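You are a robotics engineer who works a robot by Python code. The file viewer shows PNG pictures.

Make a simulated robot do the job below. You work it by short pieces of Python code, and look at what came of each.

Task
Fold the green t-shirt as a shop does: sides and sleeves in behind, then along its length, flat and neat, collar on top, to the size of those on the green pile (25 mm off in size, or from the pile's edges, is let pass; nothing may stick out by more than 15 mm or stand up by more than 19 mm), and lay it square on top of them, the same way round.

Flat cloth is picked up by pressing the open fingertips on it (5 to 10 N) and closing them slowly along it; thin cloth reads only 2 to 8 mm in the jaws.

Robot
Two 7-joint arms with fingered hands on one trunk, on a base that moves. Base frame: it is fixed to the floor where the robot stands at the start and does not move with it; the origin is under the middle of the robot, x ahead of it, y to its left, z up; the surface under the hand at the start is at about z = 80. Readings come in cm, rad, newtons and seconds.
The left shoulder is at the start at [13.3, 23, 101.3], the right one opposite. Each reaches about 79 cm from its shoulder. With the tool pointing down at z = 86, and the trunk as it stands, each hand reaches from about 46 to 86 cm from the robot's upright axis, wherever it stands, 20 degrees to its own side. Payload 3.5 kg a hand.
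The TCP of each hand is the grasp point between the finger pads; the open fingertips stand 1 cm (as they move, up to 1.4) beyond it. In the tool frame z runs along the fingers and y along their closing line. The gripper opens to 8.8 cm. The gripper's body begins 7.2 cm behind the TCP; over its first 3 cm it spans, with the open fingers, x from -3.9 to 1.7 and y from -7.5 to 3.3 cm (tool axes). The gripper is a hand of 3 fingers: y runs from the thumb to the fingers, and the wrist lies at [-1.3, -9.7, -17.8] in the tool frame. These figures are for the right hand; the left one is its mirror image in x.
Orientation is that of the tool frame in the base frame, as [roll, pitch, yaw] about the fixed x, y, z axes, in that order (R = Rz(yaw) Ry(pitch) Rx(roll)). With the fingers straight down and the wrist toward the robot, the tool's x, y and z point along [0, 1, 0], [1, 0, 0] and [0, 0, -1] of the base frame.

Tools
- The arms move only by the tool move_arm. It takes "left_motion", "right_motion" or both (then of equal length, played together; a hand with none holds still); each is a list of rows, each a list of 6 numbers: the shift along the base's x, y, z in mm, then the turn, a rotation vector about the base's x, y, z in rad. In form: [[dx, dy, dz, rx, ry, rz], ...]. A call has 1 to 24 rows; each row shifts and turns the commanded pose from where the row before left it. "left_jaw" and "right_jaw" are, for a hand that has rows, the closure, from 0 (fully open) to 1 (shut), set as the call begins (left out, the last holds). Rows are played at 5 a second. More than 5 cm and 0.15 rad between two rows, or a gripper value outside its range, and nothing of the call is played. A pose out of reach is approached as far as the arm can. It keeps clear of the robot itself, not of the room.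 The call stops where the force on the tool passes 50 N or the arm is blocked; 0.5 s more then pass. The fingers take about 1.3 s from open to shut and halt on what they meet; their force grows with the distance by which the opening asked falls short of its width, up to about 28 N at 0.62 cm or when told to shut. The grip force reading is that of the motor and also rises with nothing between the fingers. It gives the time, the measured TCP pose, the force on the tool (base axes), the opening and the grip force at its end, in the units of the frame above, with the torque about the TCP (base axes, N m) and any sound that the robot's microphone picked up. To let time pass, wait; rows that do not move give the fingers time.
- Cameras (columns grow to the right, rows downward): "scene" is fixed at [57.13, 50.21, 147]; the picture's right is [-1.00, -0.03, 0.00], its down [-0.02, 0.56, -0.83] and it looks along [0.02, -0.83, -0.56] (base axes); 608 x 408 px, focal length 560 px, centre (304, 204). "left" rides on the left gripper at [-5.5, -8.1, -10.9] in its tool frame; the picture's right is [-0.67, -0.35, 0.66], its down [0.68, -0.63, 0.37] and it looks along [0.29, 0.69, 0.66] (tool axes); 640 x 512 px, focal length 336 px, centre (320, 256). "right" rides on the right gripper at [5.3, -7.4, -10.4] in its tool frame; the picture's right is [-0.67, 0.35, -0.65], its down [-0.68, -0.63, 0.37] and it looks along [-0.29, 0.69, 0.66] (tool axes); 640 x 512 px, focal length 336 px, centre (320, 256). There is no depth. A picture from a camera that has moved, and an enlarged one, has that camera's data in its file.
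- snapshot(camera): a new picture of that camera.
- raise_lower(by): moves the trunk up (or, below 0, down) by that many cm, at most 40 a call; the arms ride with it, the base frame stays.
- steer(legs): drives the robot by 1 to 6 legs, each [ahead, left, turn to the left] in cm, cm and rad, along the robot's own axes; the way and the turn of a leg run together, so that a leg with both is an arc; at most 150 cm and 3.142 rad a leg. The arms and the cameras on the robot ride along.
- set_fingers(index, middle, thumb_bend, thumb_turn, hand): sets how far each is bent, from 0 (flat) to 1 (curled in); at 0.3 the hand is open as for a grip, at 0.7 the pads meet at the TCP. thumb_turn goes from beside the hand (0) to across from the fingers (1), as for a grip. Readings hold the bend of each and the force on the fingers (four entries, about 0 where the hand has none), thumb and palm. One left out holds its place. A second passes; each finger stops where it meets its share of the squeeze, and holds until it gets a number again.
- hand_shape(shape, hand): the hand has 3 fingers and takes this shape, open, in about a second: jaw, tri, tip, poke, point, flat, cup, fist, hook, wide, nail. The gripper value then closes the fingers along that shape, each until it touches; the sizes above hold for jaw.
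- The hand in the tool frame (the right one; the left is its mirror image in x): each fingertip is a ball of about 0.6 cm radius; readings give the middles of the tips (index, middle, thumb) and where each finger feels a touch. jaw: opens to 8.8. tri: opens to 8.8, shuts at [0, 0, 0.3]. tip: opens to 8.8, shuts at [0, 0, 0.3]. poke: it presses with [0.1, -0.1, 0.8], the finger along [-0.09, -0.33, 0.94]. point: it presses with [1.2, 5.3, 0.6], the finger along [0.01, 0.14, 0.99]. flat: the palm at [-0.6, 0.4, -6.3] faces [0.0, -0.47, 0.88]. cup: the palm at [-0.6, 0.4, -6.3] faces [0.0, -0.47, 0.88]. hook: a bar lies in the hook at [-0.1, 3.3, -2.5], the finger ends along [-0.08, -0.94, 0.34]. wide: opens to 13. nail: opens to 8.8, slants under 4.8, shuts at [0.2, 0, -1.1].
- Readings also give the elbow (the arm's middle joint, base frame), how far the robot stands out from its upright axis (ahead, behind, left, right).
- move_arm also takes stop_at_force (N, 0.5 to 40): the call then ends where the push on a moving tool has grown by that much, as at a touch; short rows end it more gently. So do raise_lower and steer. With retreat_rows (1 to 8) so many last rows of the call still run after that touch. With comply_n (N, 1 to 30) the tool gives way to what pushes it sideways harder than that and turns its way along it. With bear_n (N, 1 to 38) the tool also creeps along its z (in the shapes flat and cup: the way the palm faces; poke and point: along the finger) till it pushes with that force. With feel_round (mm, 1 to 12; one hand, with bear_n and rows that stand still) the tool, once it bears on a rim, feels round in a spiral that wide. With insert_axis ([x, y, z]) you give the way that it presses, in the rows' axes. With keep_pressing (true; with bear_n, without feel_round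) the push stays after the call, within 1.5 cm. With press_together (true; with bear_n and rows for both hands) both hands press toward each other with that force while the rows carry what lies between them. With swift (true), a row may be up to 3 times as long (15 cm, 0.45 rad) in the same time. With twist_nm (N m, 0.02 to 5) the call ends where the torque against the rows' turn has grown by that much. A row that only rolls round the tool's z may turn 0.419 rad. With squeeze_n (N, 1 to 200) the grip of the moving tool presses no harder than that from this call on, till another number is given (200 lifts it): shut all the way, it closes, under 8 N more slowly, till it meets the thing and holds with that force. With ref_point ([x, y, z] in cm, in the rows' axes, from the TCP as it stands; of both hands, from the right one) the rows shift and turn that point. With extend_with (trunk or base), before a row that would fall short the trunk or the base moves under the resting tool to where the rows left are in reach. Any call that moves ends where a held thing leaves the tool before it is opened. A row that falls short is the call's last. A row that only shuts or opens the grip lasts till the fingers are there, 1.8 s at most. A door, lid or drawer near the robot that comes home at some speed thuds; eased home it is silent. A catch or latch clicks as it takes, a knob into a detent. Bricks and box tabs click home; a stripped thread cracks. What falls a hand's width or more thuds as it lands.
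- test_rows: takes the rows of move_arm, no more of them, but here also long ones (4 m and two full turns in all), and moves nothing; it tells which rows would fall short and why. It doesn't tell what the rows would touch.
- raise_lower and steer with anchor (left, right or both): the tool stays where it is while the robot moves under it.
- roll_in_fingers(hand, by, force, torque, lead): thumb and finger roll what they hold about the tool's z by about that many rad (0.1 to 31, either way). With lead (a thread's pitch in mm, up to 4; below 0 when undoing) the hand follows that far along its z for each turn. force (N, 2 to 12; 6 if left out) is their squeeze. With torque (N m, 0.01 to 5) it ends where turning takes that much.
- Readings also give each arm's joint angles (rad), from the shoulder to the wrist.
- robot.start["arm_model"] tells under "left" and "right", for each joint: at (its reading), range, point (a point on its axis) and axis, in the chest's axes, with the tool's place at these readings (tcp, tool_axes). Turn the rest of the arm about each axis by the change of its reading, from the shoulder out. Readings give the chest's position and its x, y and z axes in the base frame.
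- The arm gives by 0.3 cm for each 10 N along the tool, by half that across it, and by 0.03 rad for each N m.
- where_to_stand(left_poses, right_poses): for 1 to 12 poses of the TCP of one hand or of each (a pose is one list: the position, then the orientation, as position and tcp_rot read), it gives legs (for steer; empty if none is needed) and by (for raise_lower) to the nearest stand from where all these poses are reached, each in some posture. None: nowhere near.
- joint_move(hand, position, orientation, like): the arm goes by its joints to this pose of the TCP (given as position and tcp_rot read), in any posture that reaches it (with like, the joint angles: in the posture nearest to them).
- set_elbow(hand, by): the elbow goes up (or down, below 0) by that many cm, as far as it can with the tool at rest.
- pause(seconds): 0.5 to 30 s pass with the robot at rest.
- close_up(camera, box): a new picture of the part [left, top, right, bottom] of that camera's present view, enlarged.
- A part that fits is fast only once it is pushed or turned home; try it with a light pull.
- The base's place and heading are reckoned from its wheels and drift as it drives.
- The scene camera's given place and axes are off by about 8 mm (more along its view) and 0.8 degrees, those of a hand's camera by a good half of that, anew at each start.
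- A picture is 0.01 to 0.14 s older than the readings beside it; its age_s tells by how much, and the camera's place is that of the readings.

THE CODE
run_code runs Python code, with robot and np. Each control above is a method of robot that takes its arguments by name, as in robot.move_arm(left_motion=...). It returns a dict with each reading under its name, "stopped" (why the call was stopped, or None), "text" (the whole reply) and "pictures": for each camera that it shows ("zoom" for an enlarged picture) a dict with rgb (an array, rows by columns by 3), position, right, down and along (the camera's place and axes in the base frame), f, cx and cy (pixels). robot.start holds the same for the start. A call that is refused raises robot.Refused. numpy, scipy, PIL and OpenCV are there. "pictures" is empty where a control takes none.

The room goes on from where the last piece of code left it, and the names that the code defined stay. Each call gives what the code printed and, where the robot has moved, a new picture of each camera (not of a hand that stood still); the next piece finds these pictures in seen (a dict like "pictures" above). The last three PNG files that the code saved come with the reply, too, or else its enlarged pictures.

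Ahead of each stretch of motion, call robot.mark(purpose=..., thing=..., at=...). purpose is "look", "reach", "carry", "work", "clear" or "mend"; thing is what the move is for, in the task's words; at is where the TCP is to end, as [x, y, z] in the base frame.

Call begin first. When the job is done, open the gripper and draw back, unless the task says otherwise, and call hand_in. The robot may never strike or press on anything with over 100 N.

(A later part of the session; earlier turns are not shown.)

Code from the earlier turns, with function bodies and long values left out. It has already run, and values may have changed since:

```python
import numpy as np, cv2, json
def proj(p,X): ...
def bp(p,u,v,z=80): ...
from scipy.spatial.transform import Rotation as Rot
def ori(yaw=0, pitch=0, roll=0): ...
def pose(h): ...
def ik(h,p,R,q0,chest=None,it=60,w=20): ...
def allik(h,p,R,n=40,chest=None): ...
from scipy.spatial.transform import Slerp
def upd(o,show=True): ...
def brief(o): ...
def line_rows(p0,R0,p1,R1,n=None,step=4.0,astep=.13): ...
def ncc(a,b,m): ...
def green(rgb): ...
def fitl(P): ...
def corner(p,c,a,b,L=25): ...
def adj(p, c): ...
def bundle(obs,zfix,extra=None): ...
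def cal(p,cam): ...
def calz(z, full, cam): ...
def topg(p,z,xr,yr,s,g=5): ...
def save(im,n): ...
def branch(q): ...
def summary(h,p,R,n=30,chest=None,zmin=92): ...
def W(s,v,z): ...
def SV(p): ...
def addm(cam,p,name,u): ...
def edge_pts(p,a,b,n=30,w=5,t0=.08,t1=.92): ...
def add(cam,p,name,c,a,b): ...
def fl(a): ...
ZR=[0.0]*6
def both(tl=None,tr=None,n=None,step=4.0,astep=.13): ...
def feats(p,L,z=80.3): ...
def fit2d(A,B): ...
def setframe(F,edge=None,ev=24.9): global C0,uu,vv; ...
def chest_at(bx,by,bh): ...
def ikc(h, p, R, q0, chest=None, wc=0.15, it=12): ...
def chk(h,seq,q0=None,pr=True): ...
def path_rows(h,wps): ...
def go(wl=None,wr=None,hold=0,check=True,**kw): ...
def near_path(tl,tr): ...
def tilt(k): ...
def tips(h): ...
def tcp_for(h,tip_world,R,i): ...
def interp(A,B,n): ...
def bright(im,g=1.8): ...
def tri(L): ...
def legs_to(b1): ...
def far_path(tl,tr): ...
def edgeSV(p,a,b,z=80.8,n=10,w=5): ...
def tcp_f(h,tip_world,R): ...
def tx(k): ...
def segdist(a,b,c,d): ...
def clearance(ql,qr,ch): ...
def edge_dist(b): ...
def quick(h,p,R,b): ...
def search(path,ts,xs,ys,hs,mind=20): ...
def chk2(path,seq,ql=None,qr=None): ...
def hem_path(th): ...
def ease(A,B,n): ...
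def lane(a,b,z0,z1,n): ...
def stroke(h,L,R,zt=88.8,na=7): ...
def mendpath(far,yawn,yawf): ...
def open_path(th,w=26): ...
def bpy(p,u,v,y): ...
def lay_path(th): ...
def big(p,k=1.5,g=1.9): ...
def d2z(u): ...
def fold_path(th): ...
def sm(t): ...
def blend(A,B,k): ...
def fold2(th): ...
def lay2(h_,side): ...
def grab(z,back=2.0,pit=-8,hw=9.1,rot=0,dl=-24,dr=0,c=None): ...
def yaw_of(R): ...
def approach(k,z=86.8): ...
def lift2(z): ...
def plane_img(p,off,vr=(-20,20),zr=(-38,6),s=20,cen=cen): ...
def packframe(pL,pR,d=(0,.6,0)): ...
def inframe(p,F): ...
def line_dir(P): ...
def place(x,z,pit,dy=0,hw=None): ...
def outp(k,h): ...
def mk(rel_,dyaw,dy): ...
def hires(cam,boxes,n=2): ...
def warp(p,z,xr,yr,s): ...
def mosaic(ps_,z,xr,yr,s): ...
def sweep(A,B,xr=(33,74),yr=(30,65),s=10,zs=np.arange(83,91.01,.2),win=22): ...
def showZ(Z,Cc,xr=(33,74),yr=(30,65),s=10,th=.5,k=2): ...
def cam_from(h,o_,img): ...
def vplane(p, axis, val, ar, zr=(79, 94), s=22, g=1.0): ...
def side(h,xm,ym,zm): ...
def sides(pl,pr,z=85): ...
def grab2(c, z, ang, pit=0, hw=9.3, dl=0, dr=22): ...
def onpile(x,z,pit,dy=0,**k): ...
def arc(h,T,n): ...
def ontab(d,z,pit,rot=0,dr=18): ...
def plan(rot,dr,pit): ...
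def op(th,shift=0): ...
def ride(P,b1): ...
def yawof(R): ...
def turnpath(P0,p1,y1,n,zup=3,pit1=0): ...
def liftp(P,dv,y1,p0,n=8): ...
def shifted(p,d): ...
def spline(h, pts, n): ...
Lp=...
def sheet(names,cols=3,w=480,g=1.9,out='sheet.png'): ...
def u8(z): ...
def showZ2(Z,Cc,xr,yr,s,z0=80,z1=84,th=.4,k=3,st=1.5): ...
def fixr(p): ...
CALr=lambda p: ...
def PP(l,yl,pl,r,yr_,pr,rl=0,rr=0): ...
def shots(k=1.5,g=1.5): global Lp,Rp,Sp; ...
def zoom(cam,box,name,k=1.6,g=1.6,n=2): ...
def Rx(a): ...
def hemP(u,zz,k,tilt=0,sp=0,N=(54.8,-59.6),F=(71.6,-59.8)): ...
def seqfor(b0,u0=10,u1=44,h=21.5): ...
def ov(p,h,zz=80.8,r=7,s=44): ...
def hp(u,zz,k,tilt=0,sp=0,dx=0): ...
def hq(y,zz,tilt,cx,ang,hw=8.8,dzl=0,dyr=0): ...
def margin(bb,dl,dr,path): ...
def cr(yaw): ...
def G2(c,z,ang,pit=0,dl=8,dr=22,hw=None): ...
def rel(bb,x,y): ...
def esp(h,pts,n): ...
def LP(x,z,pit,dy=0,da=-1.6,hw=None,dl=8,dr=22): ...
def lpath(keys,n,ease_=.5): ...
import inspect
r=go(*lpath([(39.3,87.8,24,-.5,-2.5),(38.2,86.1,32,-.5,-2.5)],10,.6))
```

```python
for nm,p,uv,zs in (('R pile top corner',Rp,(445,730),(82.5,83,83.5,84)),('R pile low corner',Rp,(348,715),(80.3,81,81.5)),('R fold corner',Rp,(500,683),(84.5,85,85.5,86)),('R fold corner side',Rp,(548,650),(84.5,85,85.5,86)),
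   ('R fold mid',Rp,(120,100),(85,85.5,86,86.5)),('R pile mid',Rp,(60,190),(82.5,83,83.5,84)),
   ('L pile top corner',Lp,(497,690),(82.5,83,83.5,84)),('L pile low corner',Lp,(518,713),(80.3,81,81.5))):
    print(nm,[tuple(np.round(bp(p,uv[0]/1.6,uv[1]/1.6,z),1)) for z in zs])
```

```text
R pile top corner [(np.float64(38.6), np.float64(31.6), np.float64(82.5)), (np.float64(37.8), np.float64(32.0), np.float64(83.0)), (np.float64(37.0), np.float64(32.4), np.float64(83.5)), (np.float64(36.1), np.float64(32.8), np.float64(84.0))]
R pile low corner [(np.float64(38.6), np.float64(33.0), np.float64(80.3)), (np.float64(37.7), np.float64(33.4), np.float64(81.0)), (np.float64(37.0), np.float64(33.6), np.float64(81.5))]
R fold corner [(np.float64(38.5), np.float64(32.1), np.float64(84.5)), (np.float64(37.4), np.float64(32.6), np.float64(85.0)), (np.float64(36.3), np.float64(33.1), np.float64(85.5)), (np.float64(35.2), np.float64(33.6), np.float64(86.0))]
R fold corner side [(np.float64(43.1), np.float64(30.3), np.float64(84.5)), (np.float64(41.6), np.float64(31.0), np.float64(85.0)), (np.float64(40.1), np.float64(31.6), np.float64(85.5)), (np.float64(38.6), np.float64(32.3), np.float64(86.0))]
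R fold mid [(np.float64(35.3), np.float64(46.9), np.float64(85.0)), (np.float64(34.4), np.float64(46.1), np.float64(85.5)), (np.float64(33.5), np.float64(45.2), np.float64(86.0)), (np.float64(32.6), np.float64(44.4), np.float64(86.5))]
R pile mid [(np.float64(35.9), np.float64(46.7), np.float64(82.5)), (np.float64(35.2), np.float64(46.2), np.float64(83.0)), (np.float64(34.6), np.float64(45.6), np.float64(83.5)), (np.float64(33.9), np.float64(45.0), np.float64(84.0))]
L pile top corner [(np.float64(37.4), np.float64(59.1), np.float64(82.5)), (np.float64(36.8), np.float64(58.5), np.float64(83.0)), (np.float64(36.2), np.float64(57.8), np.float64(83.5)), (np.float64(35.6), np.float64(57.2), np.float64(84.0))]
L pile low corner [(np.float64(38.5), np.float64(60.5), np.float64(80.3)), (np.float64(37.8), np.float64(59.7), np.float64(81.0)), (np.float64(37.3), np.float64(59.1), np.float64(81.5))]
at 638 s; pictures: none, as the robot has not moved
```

```python
K=[(38.2,86.5,32),(38.6,87.1,32),(38.4,87.3,31),(37.6,87.5,28.5),(36.6,87.9,24),(36,88.9,19),(36.6,90.8,13),(38.6,93.3,7),(41.2,96,2),(43.5,98.5,0)]
Ps=[LP(x+.3,z,p,-.5,-2.5) for x,z,p in K]
wl=[k['left'] for k in Ps];wr=[k['right'] for k in Ps]
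print(robot.test_rows(left_motion=path_rows('left',wl),right_motion=path_rows('right',wr))['text'][:500])
robot.mark(purpose='clear',thing='green t-shirt',at=[43.8,45.5,98.5])
r=go(wl,wr,left_jaw=.68,right_jaw=.68)
shots()
save(big(Lp,1.6,1.5),'l.png');save(big(Rp,1.6,1.7),'r.png')
```

```text
every row is in reach
left fingertips at the last pose, as now bent (base frame): [[43.8, 53.9, 98.1], [43.9, 55.3, 97.8], [42.3, 54.6, 98.1]]
right fingertips at the last pose, as now bent (base frame): [[43.9, 37.2, 98.0], [44.0, 35.6, 98.1], [42.4, 36.7, 98.0]]
t 641.5 stopped None base [-6.18, 44.45, 0.05]
  left [43.82, 54.44, 98.4] [3.14, 0.005, 1.71] F [0.1, -1.2, -1.5] gap 3.0 grip 0.1 q [1.204, 0.705, -1.096, 1.892, 1.292, -1.906, 2.039]
  right [43.88, 36.63, 98.35] [-3.138, 0.003, 1.957] F [-0.2, 0.1, -1.0] gap 2.96 grip 0.0 q [0.902, 0.723, -0.738, 1.963, 1.236, -1.745, 1.312]
at 642 s; pictures: scene, right, left, l.png, r.png
```

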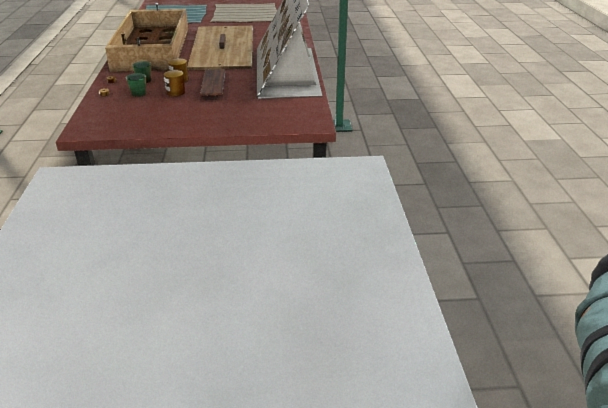

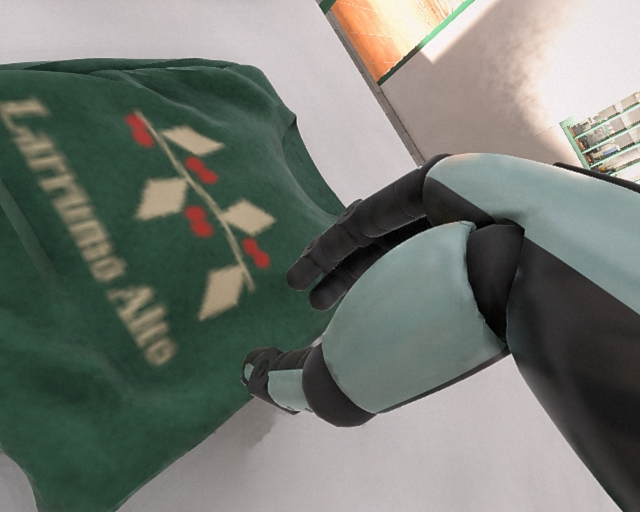

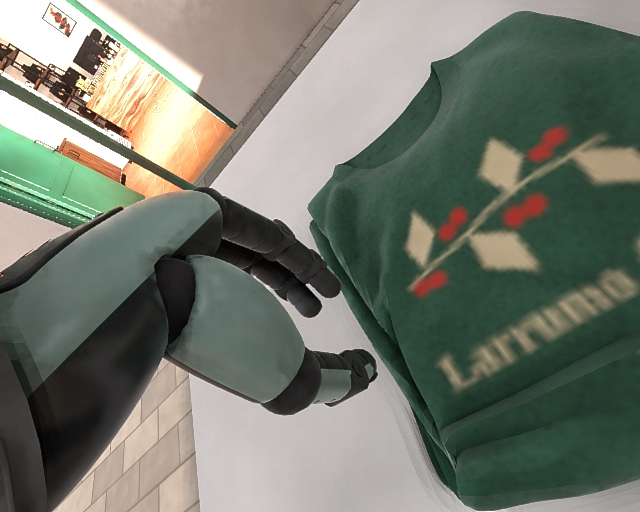

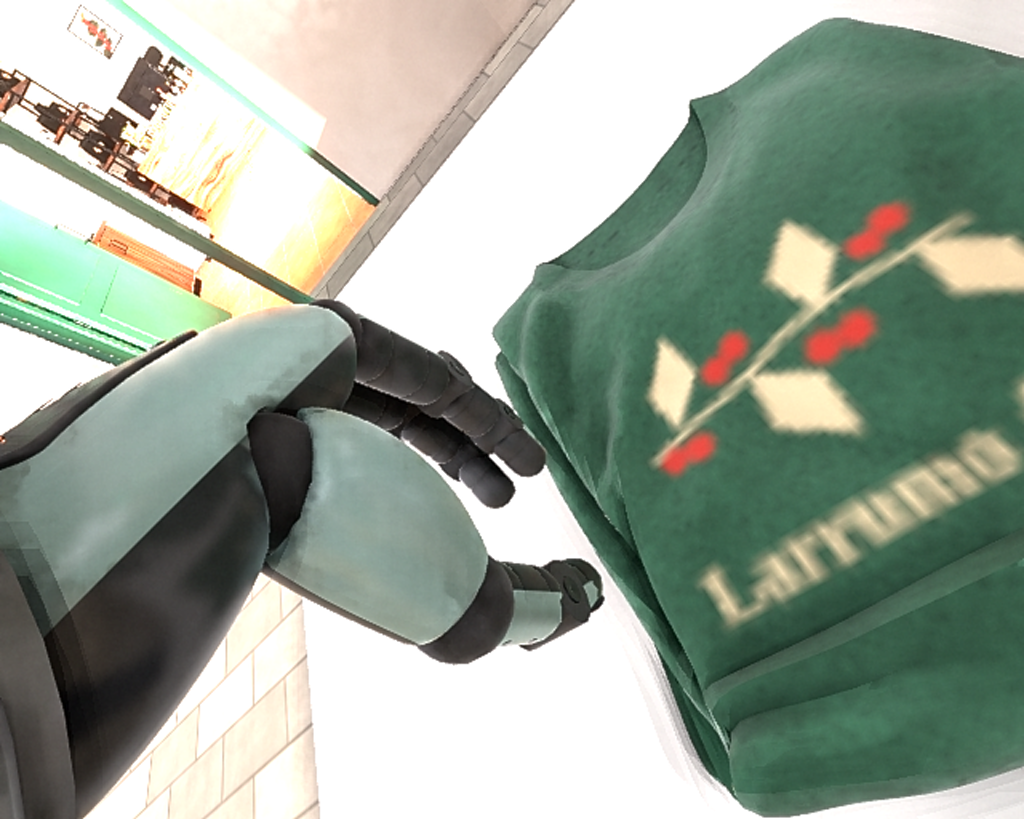

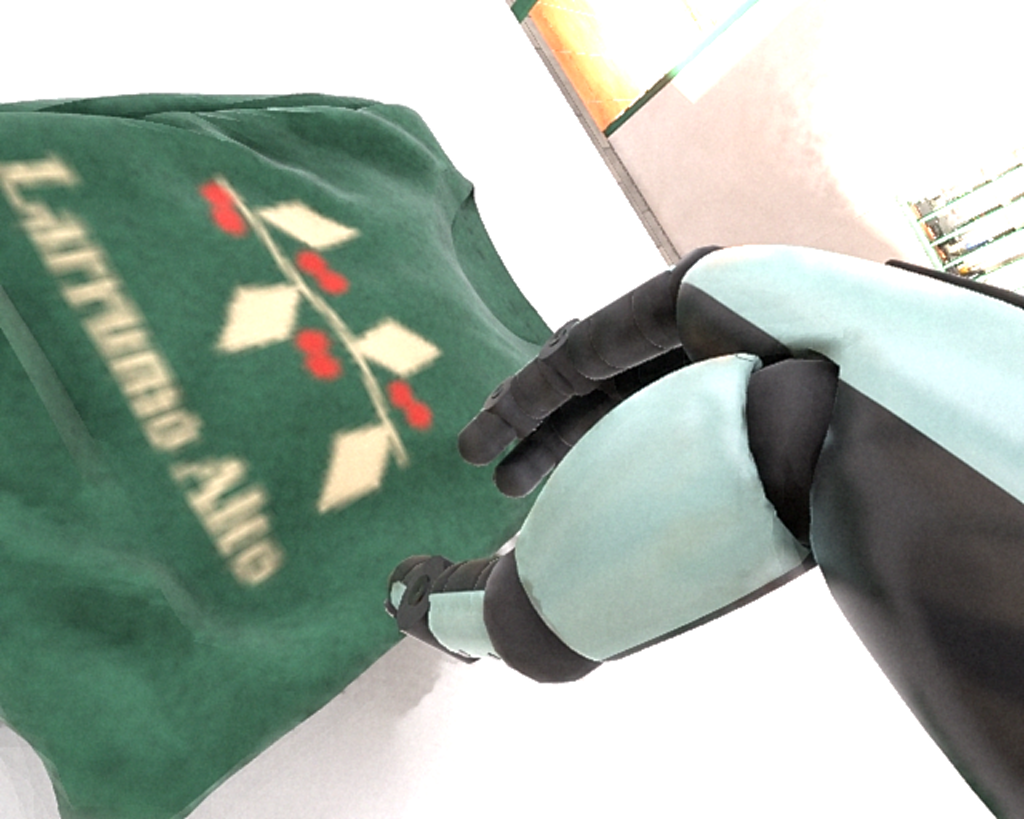

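```python
xr=(30,78);yr=(26,66)
a=topg(Lp,86,xr,yr,16);b=topg(Rp,86,xr,yr,16)
save(bright(np.hstack([a,b]),1.6),'t.png')
print(Lp['position'],Rp['position'])
```

```text
[ 36.44971224  47.81627172 109.52005006] [ 35.69678403  38.30577098 108.22686416]
at 642 s; pictures: t.png
```

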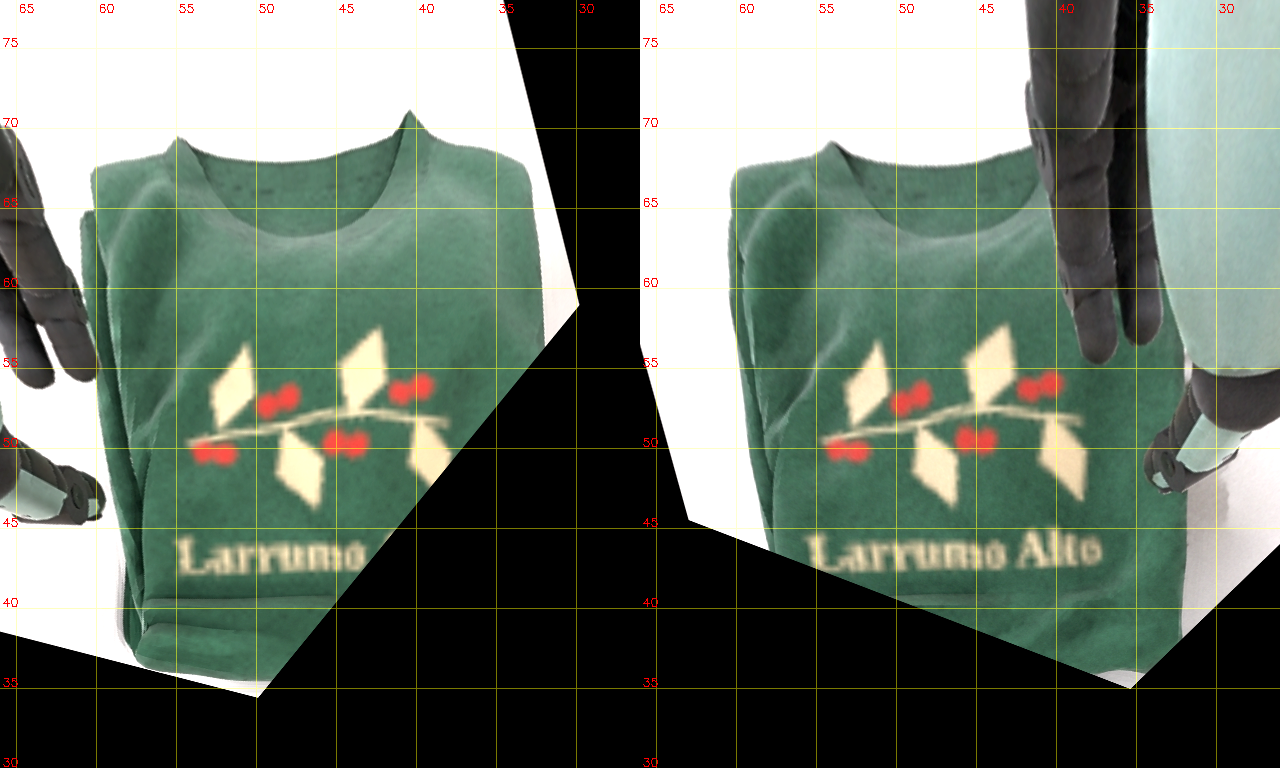

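```python
bl=[[x,y,x+190,y+152] for x in (290,450) for y in (0,120,240,360)]
br=[[x,y,x+190,y+152] for x in (0,170) for y in (40,150,260,360)]
LA=hires('left',bl,2);RA=[fixr(z) for z in hires('right',br,2)]
xr=(33,74);yr=(30,63)
Z,Cc=sweep(RA,LA,xr,yr,10,np.arange(83,91.01,.15),22)
save(showZ2(Z,Cc,xr,yr,10,84,89,.35,3,1.5),'z.png')
```

```text
at 642 s; pictures: z.png
```

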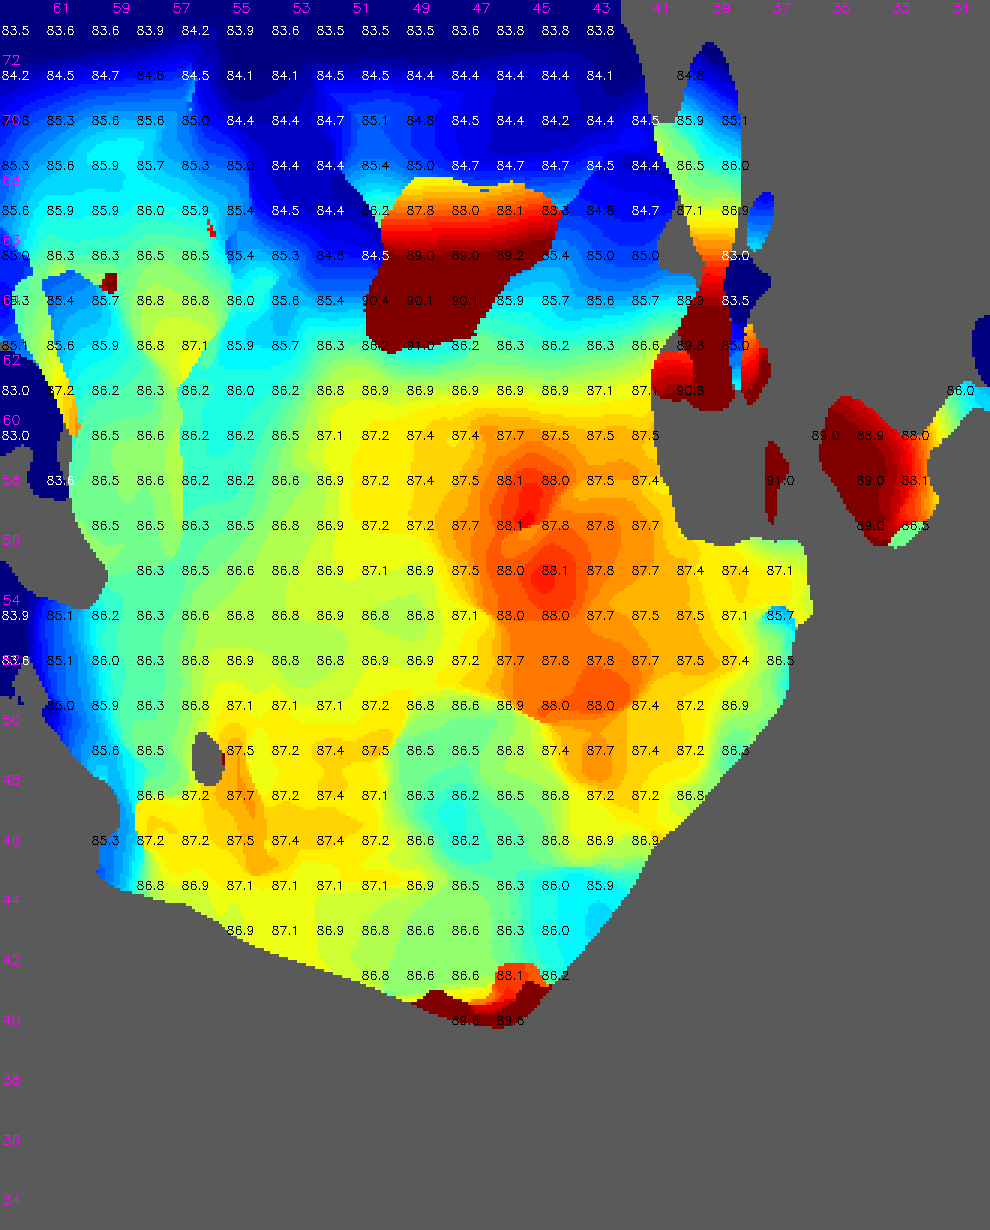

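```python
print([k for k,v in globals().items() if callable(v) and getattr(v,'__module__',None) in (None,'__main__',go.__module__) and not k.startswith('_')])
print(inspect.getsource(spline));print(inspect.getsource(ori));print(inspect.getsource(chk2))
zoom('left',[290,200,500,368],'a.png',1.6,2.0,3)
zoom('left',[400,360,590,512],'b.png',1.6,2.0,3)
zoom('right',[0,312,250,512],'c.png',1.6,2.4,3)
```

```text
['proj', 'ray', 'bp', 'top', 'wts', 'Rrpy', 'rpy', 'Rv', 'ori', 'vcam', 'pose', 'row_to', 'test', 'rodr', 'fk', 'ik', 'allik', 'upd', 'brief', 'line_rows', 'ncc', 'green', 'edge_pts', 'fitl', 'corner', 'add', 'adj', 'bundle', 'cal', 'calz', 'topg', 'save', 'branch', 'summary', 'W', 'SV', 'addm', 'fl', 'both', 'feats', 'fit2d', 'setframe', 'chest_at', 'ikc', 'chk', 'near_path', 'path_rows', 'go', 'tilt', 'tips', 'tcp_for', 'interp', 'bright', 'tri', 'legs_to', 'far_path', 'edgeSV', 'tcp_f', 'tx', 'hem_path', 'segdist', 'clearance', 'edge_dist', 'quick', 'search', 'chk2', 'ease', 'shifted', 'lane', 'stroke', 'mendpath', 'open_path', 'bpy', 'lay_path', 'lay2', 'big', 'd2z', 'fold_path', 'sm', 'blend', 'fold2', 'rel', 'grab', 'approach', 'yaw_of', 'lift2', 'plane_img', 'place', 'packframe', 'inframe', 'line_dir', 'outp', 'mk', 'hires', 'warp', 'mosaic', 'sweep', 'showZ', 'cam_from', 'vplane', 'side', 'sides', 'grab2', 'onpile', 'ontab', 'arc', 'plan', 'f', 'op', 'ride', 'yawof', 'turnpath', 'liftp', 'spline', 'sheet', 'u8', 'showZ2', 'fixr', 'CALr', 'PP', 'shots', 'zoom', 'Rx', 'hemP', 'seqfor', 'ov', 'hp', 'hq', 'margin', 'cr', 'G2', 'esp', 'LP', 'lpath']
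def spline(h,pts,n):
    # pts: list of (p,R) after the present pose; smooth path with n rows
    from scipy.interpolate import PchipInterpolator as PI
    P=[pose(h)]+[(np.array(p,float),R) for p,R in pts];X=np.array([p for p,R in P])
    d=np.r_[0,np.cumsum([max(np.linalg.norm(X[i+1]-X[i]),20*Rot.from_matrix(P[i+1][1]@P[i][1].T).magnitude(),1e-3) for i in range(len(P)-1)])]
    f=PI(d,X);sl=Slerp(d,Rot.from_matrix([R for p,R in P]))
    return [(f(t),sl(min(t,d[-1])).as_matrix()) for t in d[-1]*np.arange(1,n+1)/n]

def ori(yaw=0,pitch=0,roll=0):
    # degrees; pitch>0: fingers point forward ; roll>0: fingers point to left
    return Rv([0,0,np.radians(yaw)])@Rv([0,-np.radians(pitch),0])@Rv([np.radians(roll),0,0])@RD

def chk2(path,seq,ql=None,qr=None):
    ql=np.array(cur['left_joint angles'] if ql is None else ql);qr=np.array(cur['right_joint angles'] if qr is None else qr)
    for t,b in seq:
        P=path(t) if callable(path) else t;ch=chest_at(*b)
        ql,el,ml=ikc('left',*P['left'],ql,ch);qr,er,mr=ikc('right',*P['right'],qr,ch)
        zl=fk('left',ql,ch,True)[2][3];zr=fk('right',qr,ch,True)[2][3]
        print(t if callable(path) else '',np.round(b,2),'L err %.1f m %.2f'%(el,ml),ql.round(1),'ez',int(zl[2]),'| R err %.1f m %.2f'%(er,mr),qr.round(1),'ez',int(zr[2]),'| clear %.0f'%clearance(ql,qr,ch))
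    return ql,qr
at 642 s; pictures: a.png, b.png, c.png
```

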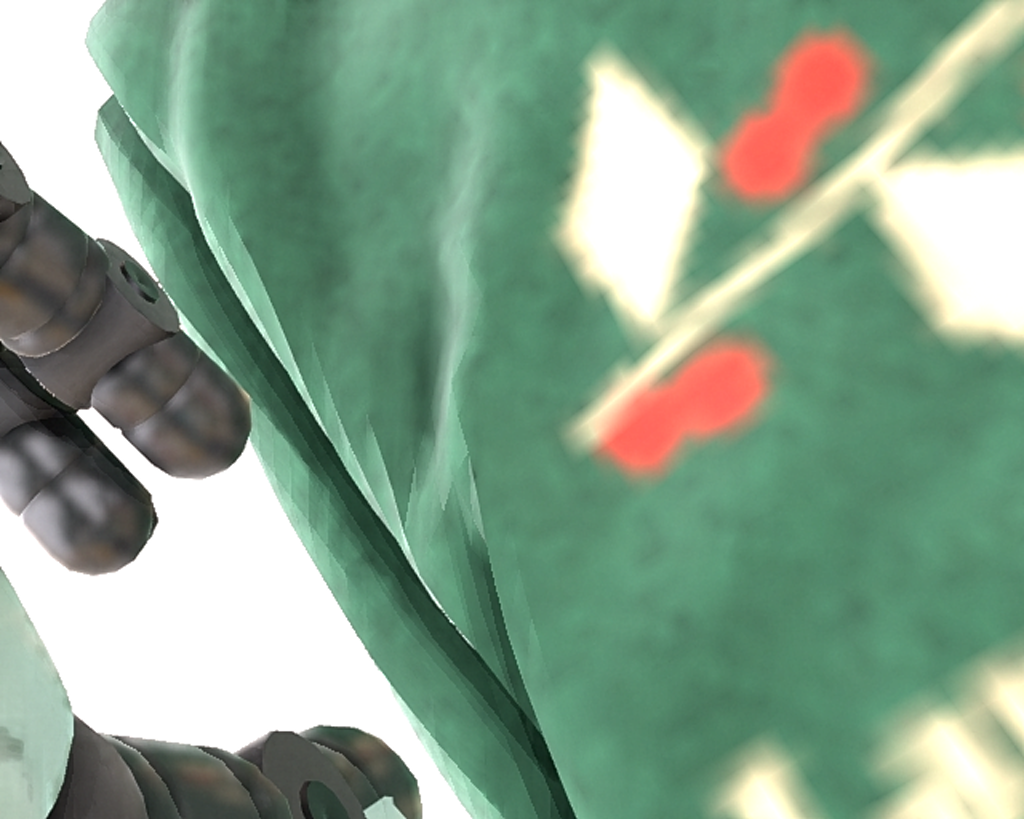

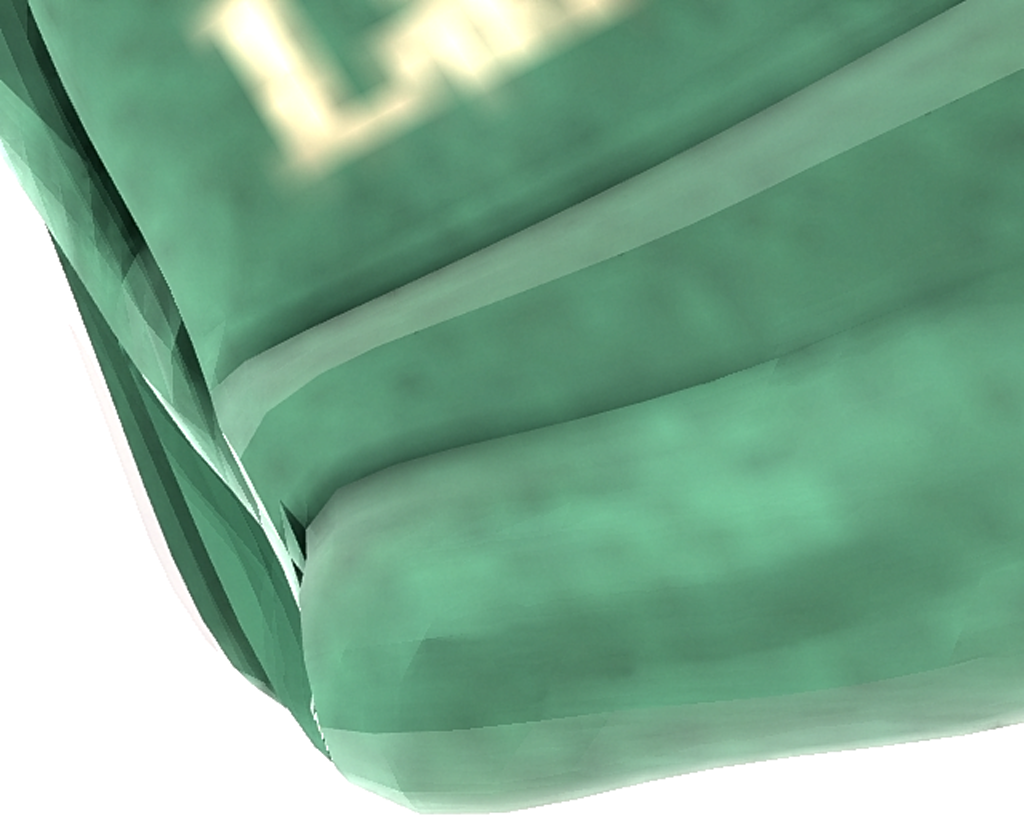

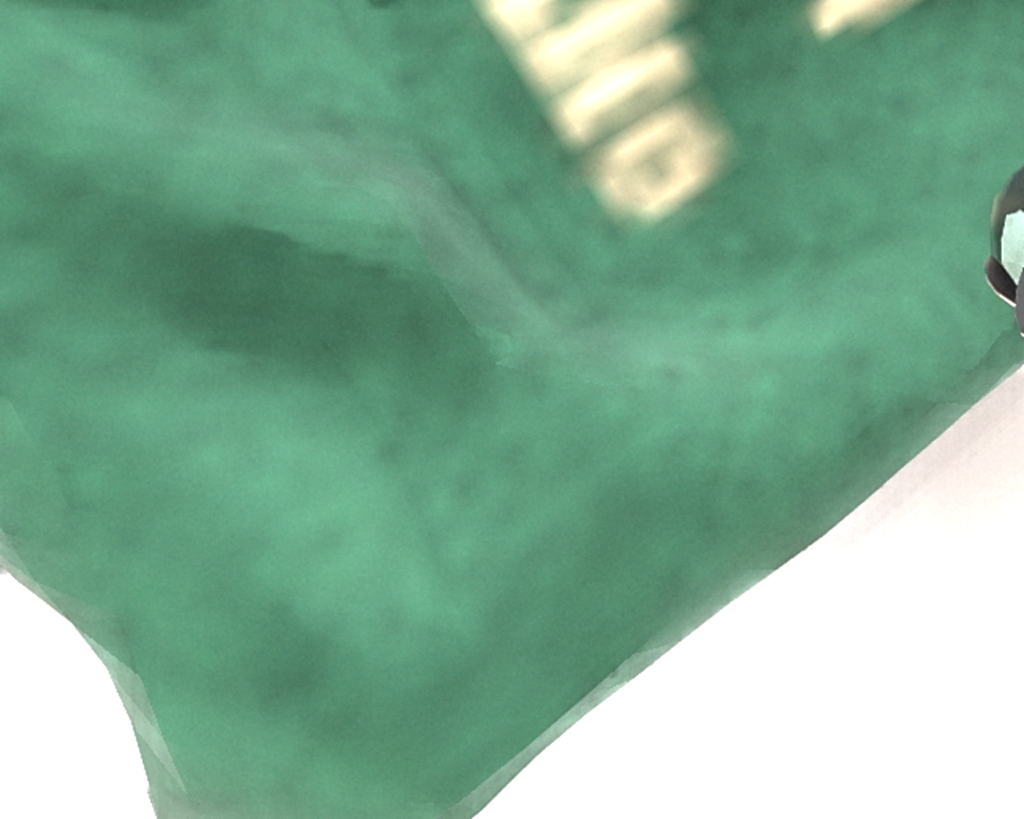

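```python
def t2(l,r): return tri([(Lp,(l[0]/1.6,l[1]/1.6)),(Rp,(r[0]/1.6,r[1]/1.6))])
print('left collar',t2((537,266),(471,186)))
print('leaf tip a',t2((662,338),(358,233)))
print('leaf tip b',t2((785,220),(440,354)))
print('leaf tip c',t2((863,433),(218,350)))
print('stem L',t2((653,465),(217,176)))
print('stem R',t2((970,215),(405,466)))
for z in (84.5,85,85.5,86,87): print(z,'right collar',bp(Lp,692/1.6,100/1.6,z).round(1),'R shoulder',bp(Lp,835/1.6,18/1.6,z).round(1),'L sh',bp(Lp,493/1.6,332/1.6,z).round(1),'L hem',bp(Lp,499/1.6,354/1.6,z).round(1))
for xl in (62,63,64,65):
    wl=spline('left',[((xl-6,57,94),ori(8,0)),((xl,57.5,89.5),ori(8,0)),((xl,57.5,86),ori(8,0))],12)
    print(xl,robot.test_rows(left_motion=path_rows('left',wl))['text'][:100].split('\n')[0])
```

```text
left collar (array([72.70633013, 55.61996691, 83.49286225]), [0.06, 0.06])
leaf tip a (array([55.49604007, 50.37290592, 87.15747816]), [0.05, 0.05])
leaf tip b (array([56.20339989, 42.63825342, 87.48244148]), [0.02, 0.02])
leaf tip c (array([46.08690823, 46.28235111, 86.28333548]), [0.09, 0.09])
stem L (array([49.83519988, 54.14877711, 86.77740398]), [0.06, 0.06])
stem R (array([50.99105852, 38.28810474, 86.89904247]), [0.06, 0.06])
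84.5 right collar [73.1 39.9 84.5] R shoulder [69.  32.1 84.5] L sh [69.  61.  84.5] L hem [66.5 61.2 84.5]
85 right collar [72.4 40.1 85. ] R shoulder [68.4 32.4 85. ] L sh [68.3 60.8 85. ] L hem [65.9 60.9 85. ]
85.5 right collar [71.7 40.2 85.5] R shoulder [67.7 32.7 85.5] L sh [67.7 60.5 85.5] L hem [65.3 60.7 85.5]
86 right collar [70.9 40.4 86. ] R shoulder [67.1 33.  86. ] L sh [67.  60.2 86. ] L hem [64.7 60.4 86. ]
87 right collar [69.5 40.7 87. ] R shoulder [65.8 33.7 87. ] L sh [65.7 59.7 87. ] L hem [63.5 59.9 87. ]
62 every row is in reach
63 left hand would fall short: row 12 (row 12: the arm is stretched; short by 1.1 cm and 0.0 rad; the l
64 left hand would fall short: row 11, 12 (row 11: the arm is stretched; short by 1.9 cm and 0.0 rad; t
65 left hand would fall short: row 10, 11, 12 (row 10: the arm is stretched; short by 1.2 cm and 0.0 ra
at 642 s; pictures: scene
```

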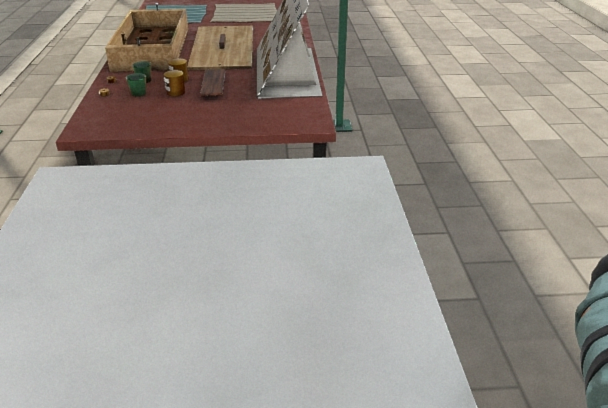

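```python
def patto(L,R,yl=0,yr_=15,n=12,jaw=.5,f=7,zc=86.9,zh=89.8,pl=0,pr=0,press=True):
    w={}
    for h,T,yw,pt in (('left',L,yl,pl),('right',R,yr_,pr)):
        if T is None: w[h]=None;continue
        p,R0=pose(h);Rn=ori(yw,pt);T=np.array(T,float);pts=[]
        if p[2]<88.5:
            d=T-p[:2];pts+=[((p[0],p[1],p[2]+1.6),R0),((*(p[:2]+.08*d),zh-.3),R0)]
            Rm=Slerp([0,1],Rot.from_matrix([R0,Rn]))(.5).as_matrix();pts+=[((*(p[:2]+.5*d),zh+.7),Rm)]
        else:
            d=T-p[:2];Rm=Slerp([0,1],Rot.from_matrix([R0,Rn]))(.7).as_matrix();pts+=[((*(p[:2]+.7*d),max(zh+1.5,p[2]*.5+zh*.5)),Rm)]
        pts+=[((*(T-.05*d),zh-.3),Rn),((*T,zc+1.3),Rn),((*T,zc),Rn)]
        w[h]=spline(h,pts,n)
    kw={h+'_jaw':jaw for h in w if w[h] is not None}
    robot.mark(purpose='reach',thing='green t-shirt',at=[float(v) for v in (R if R is not None else L)]+[zc])
    go(w['left'],w['right'],**kw)
    if press:
        robot.mark(purpose='work',thing='green t-shirt',at=[float(v) for v in (R if R is not None else L)]+[86.0])
        return upd(robot.move_arm(**{h+'_motion':[ZR]*5 for h in w if w[h] is not None},bear_n=f))
r=patto((61.5,57.2),(55.5,43.8),yl=0,yr_=18,n=13)
print(r['text'][:400])
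print(tips('left').round(2),tips('right').round(2))
```

```text
t 644.6 stopped None base [-6.18, 44.45, 0.05]
  left [61.68, 57.16, 86.85] [-3.14, -0.002, 1.574] F [0.2, -0.5, -0.1] gap 4.39 grip 0.1 q [1.253, 0.288, -1.073, 0.632, 1.051, -0.963, 0.949]
  right [55.46, 43.82, 86.87] [3.14, 0.004, 1.885] F [1.1, -0.3, 0.1] gap 4.39 grip 0.1 q [1.031, 0.325, -0.862, 1.119, 0.873, -1.216, 0.983]
t 646.1 stopped None base [-6.18, 44.45, 0.05]
  left [61.65, 57.22, 85.79] [3.142, -0.004, 1.574] F [0.1, -0.8, 2.8] gap 4.39 grip 0.0 q [1.25, 0.257, -1.075, 0.567, 1.044, -0.918, 0.911]
  right [55.49, 43.85, 86.1] [3.138, 0.004, 1.885] F [0.7, 0.5, 4.5] gap 4.35 grip 0.1 q [1.028, 0.314, -0.869, 1.091, 0.859, -1.185, 0.969]
time_s: 646.1
left_position: [61.65, 57.22, 85.79]
left_tcp_rot: [3.142, -0.004, 1.574]
left_force: [0.1, -0.8, 2.8]
left_mean force: [0.12, -0.45, 1.12]
left_moment: [0.01, -0.02, 0.07]
left_finger_gap: 4.39
left_grip_force: 0.0
left_shape: jaw
left_bend: [0.5, 0.5, 0.5, 1.0]
left_finger forces: [0.0, 0.0, 0.0, 0.1, 0.0, 0.1]
left_fingertips: [[-0.56, 2.8, 0.21], [0.83, 2.75, 0.32], [0.0, -2.87, 
[[64.45 56.67 85.58]
 [64.4  58.06 85.47]
 [58.78 57.21 85.62]] [[57.96 45.19 85.64]
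 [58.42 43.83 85.82]
 [52.82 42.99 85.91]]
at 646 s; pictures: scene, right, left
```

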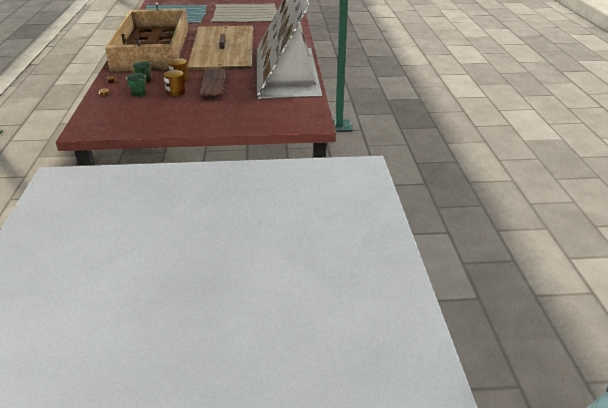

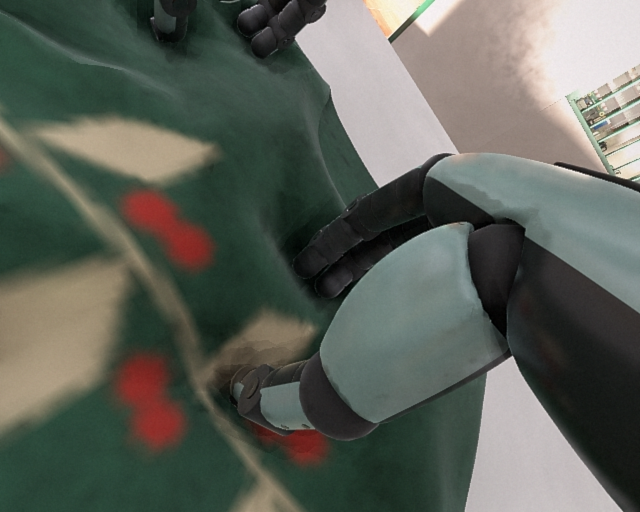

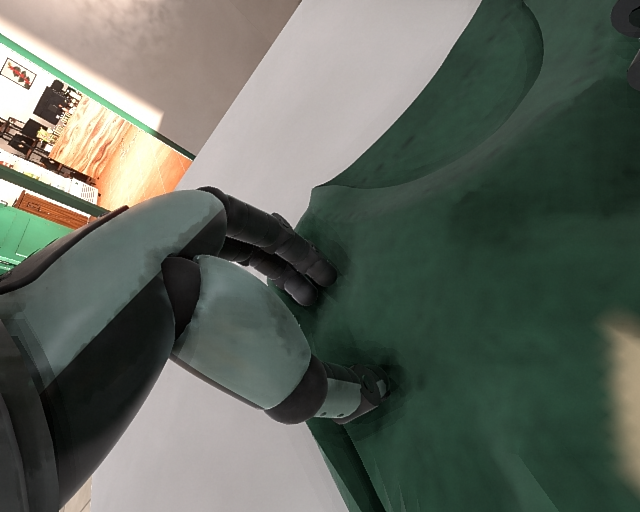

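```python
shots();Lq1,Rq1=Lp,Rp
print('L collar',tri([(Lp,(313,188)),(Rp,(329,88))]))
xr=(50,78);yr=(28,66)
a=topg(Lp,84.8,xr,yr,16);b=topg(Rp,84.8,xr,yr,16)
save(bright(np.hstack([a,b]),2.0),'t.png')
save(big(Lp,1.6,2.0),'l.png');save(big(Rp,1.6,2.2),'r.png')
```

```text
L collar (array([72.1234012 , 55.17361355, 84.07303166]), [0.05, 0.05])
at 646 s; pictures: t.png, l.png, r.png
```

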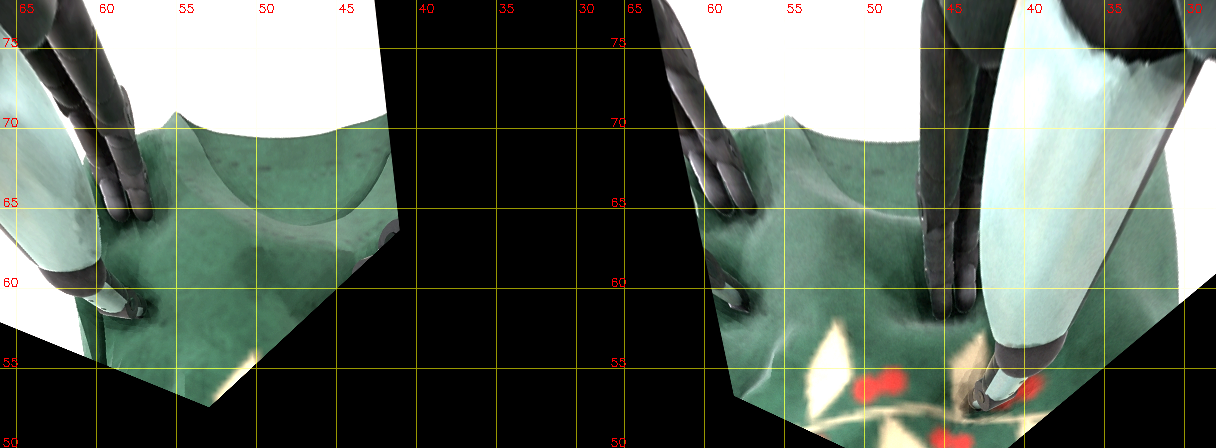

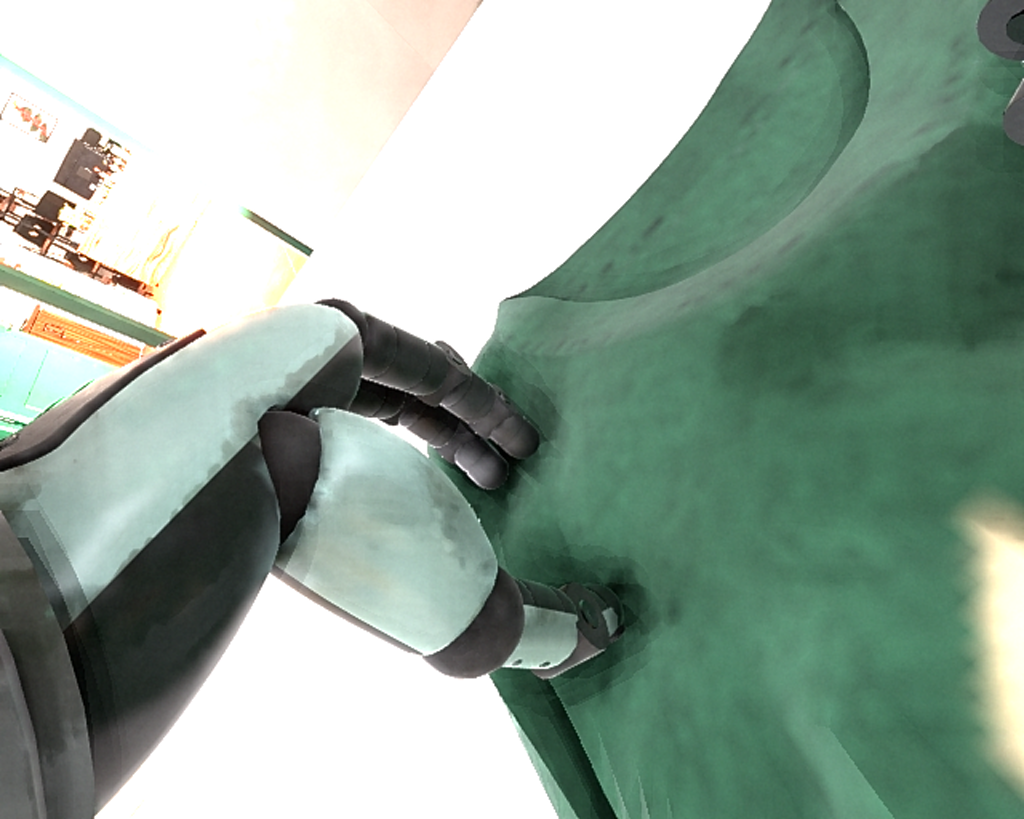

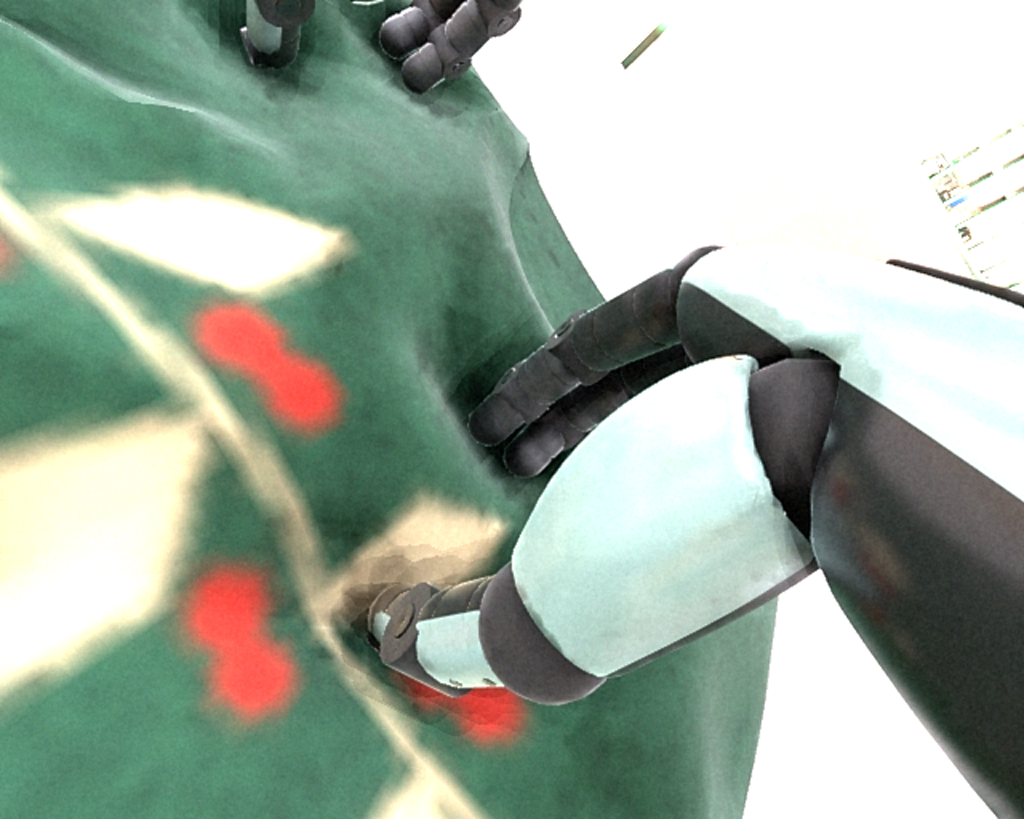

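```python
LA0,RA0=LA,RA
RA1=[fixr(z) for z in hires('right',[[340,360,530,512],[170,360,360,512],[0,360,190,512],[0,200,240,392],[0,20,240,212],[170,60,400,244]],2)]
xr=(46,72);yr=(29,60)
Z1,C1=sweep(RA1,LA0,xr,yr,10,np.arange(83,90.01,.15),22)
save(showZ2(Z1,C1,xr,yr,10,84,89,.3,3,1.5),'z.png')
```

```text
at 646 s; pictures: z.png
```

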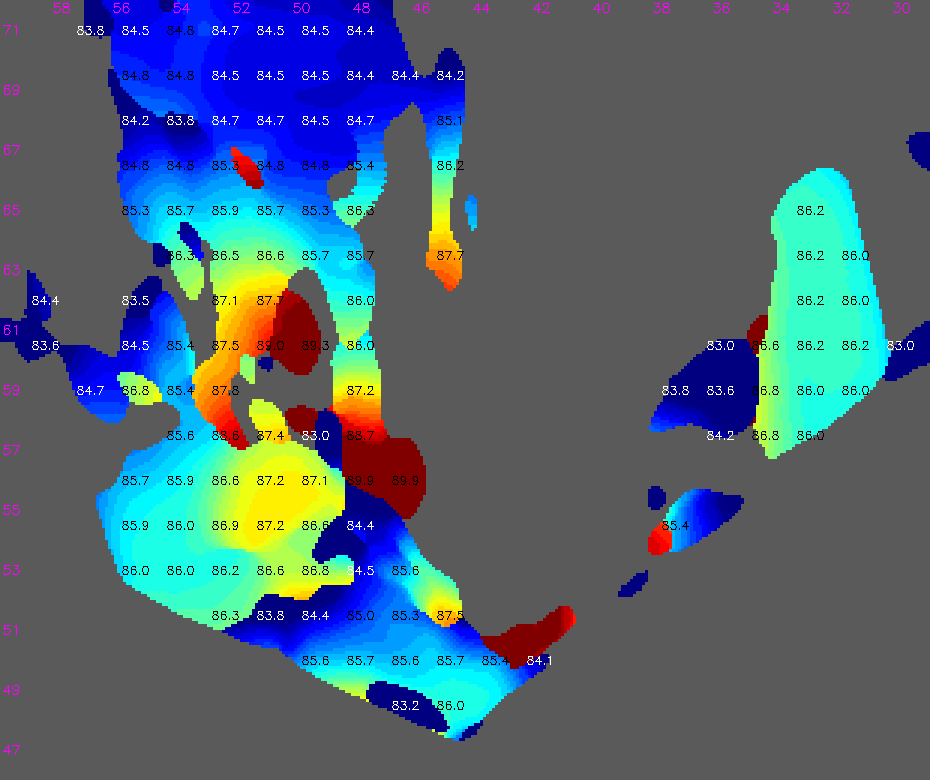

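```python
r=patto((56.5,50.8),(57.0,37.8),yl=-15,yr_=25,n=9,zc=86.7)
print(r['text'][:300])
shots();Lq2,Rq2=Lp,Rp
save(big(Lp,1.6,2.0),'l.png');save(big(Rp,1.6,2.2),'r.png')
```

```text
t 648.4 stopped None base [-6.18, 44.45, 0.05]
  left [56.41, 50.71, 86.61] [-3.142, 0.004, 1.307] F [2.3, -0.2, 0.7] gap 4.43 grip 0.0 q [1.159, 0.356, -1.075, 1.004, 1.026, -1.037, 0.93]
  right [56.96, 37.77, 86.62] [-3.136, -0.002, 2.005] F [1.0, -0.6, 0.5] gap 4.33 grip 0.0 q [0.99, 0.447, -0.801, 1.117, 1.031, -1.114, 0.654]
t 649.9 stopped None base [-6.18, 44.45, 0.05]
  left [56.39, 50.77, 85.86] [3.14, 0.004, 1.309] F [3.0, -0.4, 2.6] gap 4.43 grip 0.1 q [1.152, 0.346, -1.079, 0.977, 1.014, -1.012, 0.918]
  right [57.04, 37.79, 86.0] [-3.14, -0.002, 2.004] F [1.2, -0.5, 5.4] gap 4.39 grip 0.0 q [0.988, 0.436, -0.805, 1.091, 1.021, -1.089, 0.637]
time_s: 649.9
left_position: [56.39, 50.77, 85.86]
left_tcp_rot: [3.14, 0.004, 1.309]
left_force: [3.0, -0.4, 2.6]
left_mean force: [2.78, -0.64, 1.68]
left_moment: [0.06, 0.21, -0.02]
left_finger_gap: 4.43
left_grip_force: 0.1
left_shape: jaw
left_bend: [0.5, 0.51, 0.51, 1.0]
left_finger forces: [0
at 650 s; pictures: scene, right, left, l.png, r.png
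```

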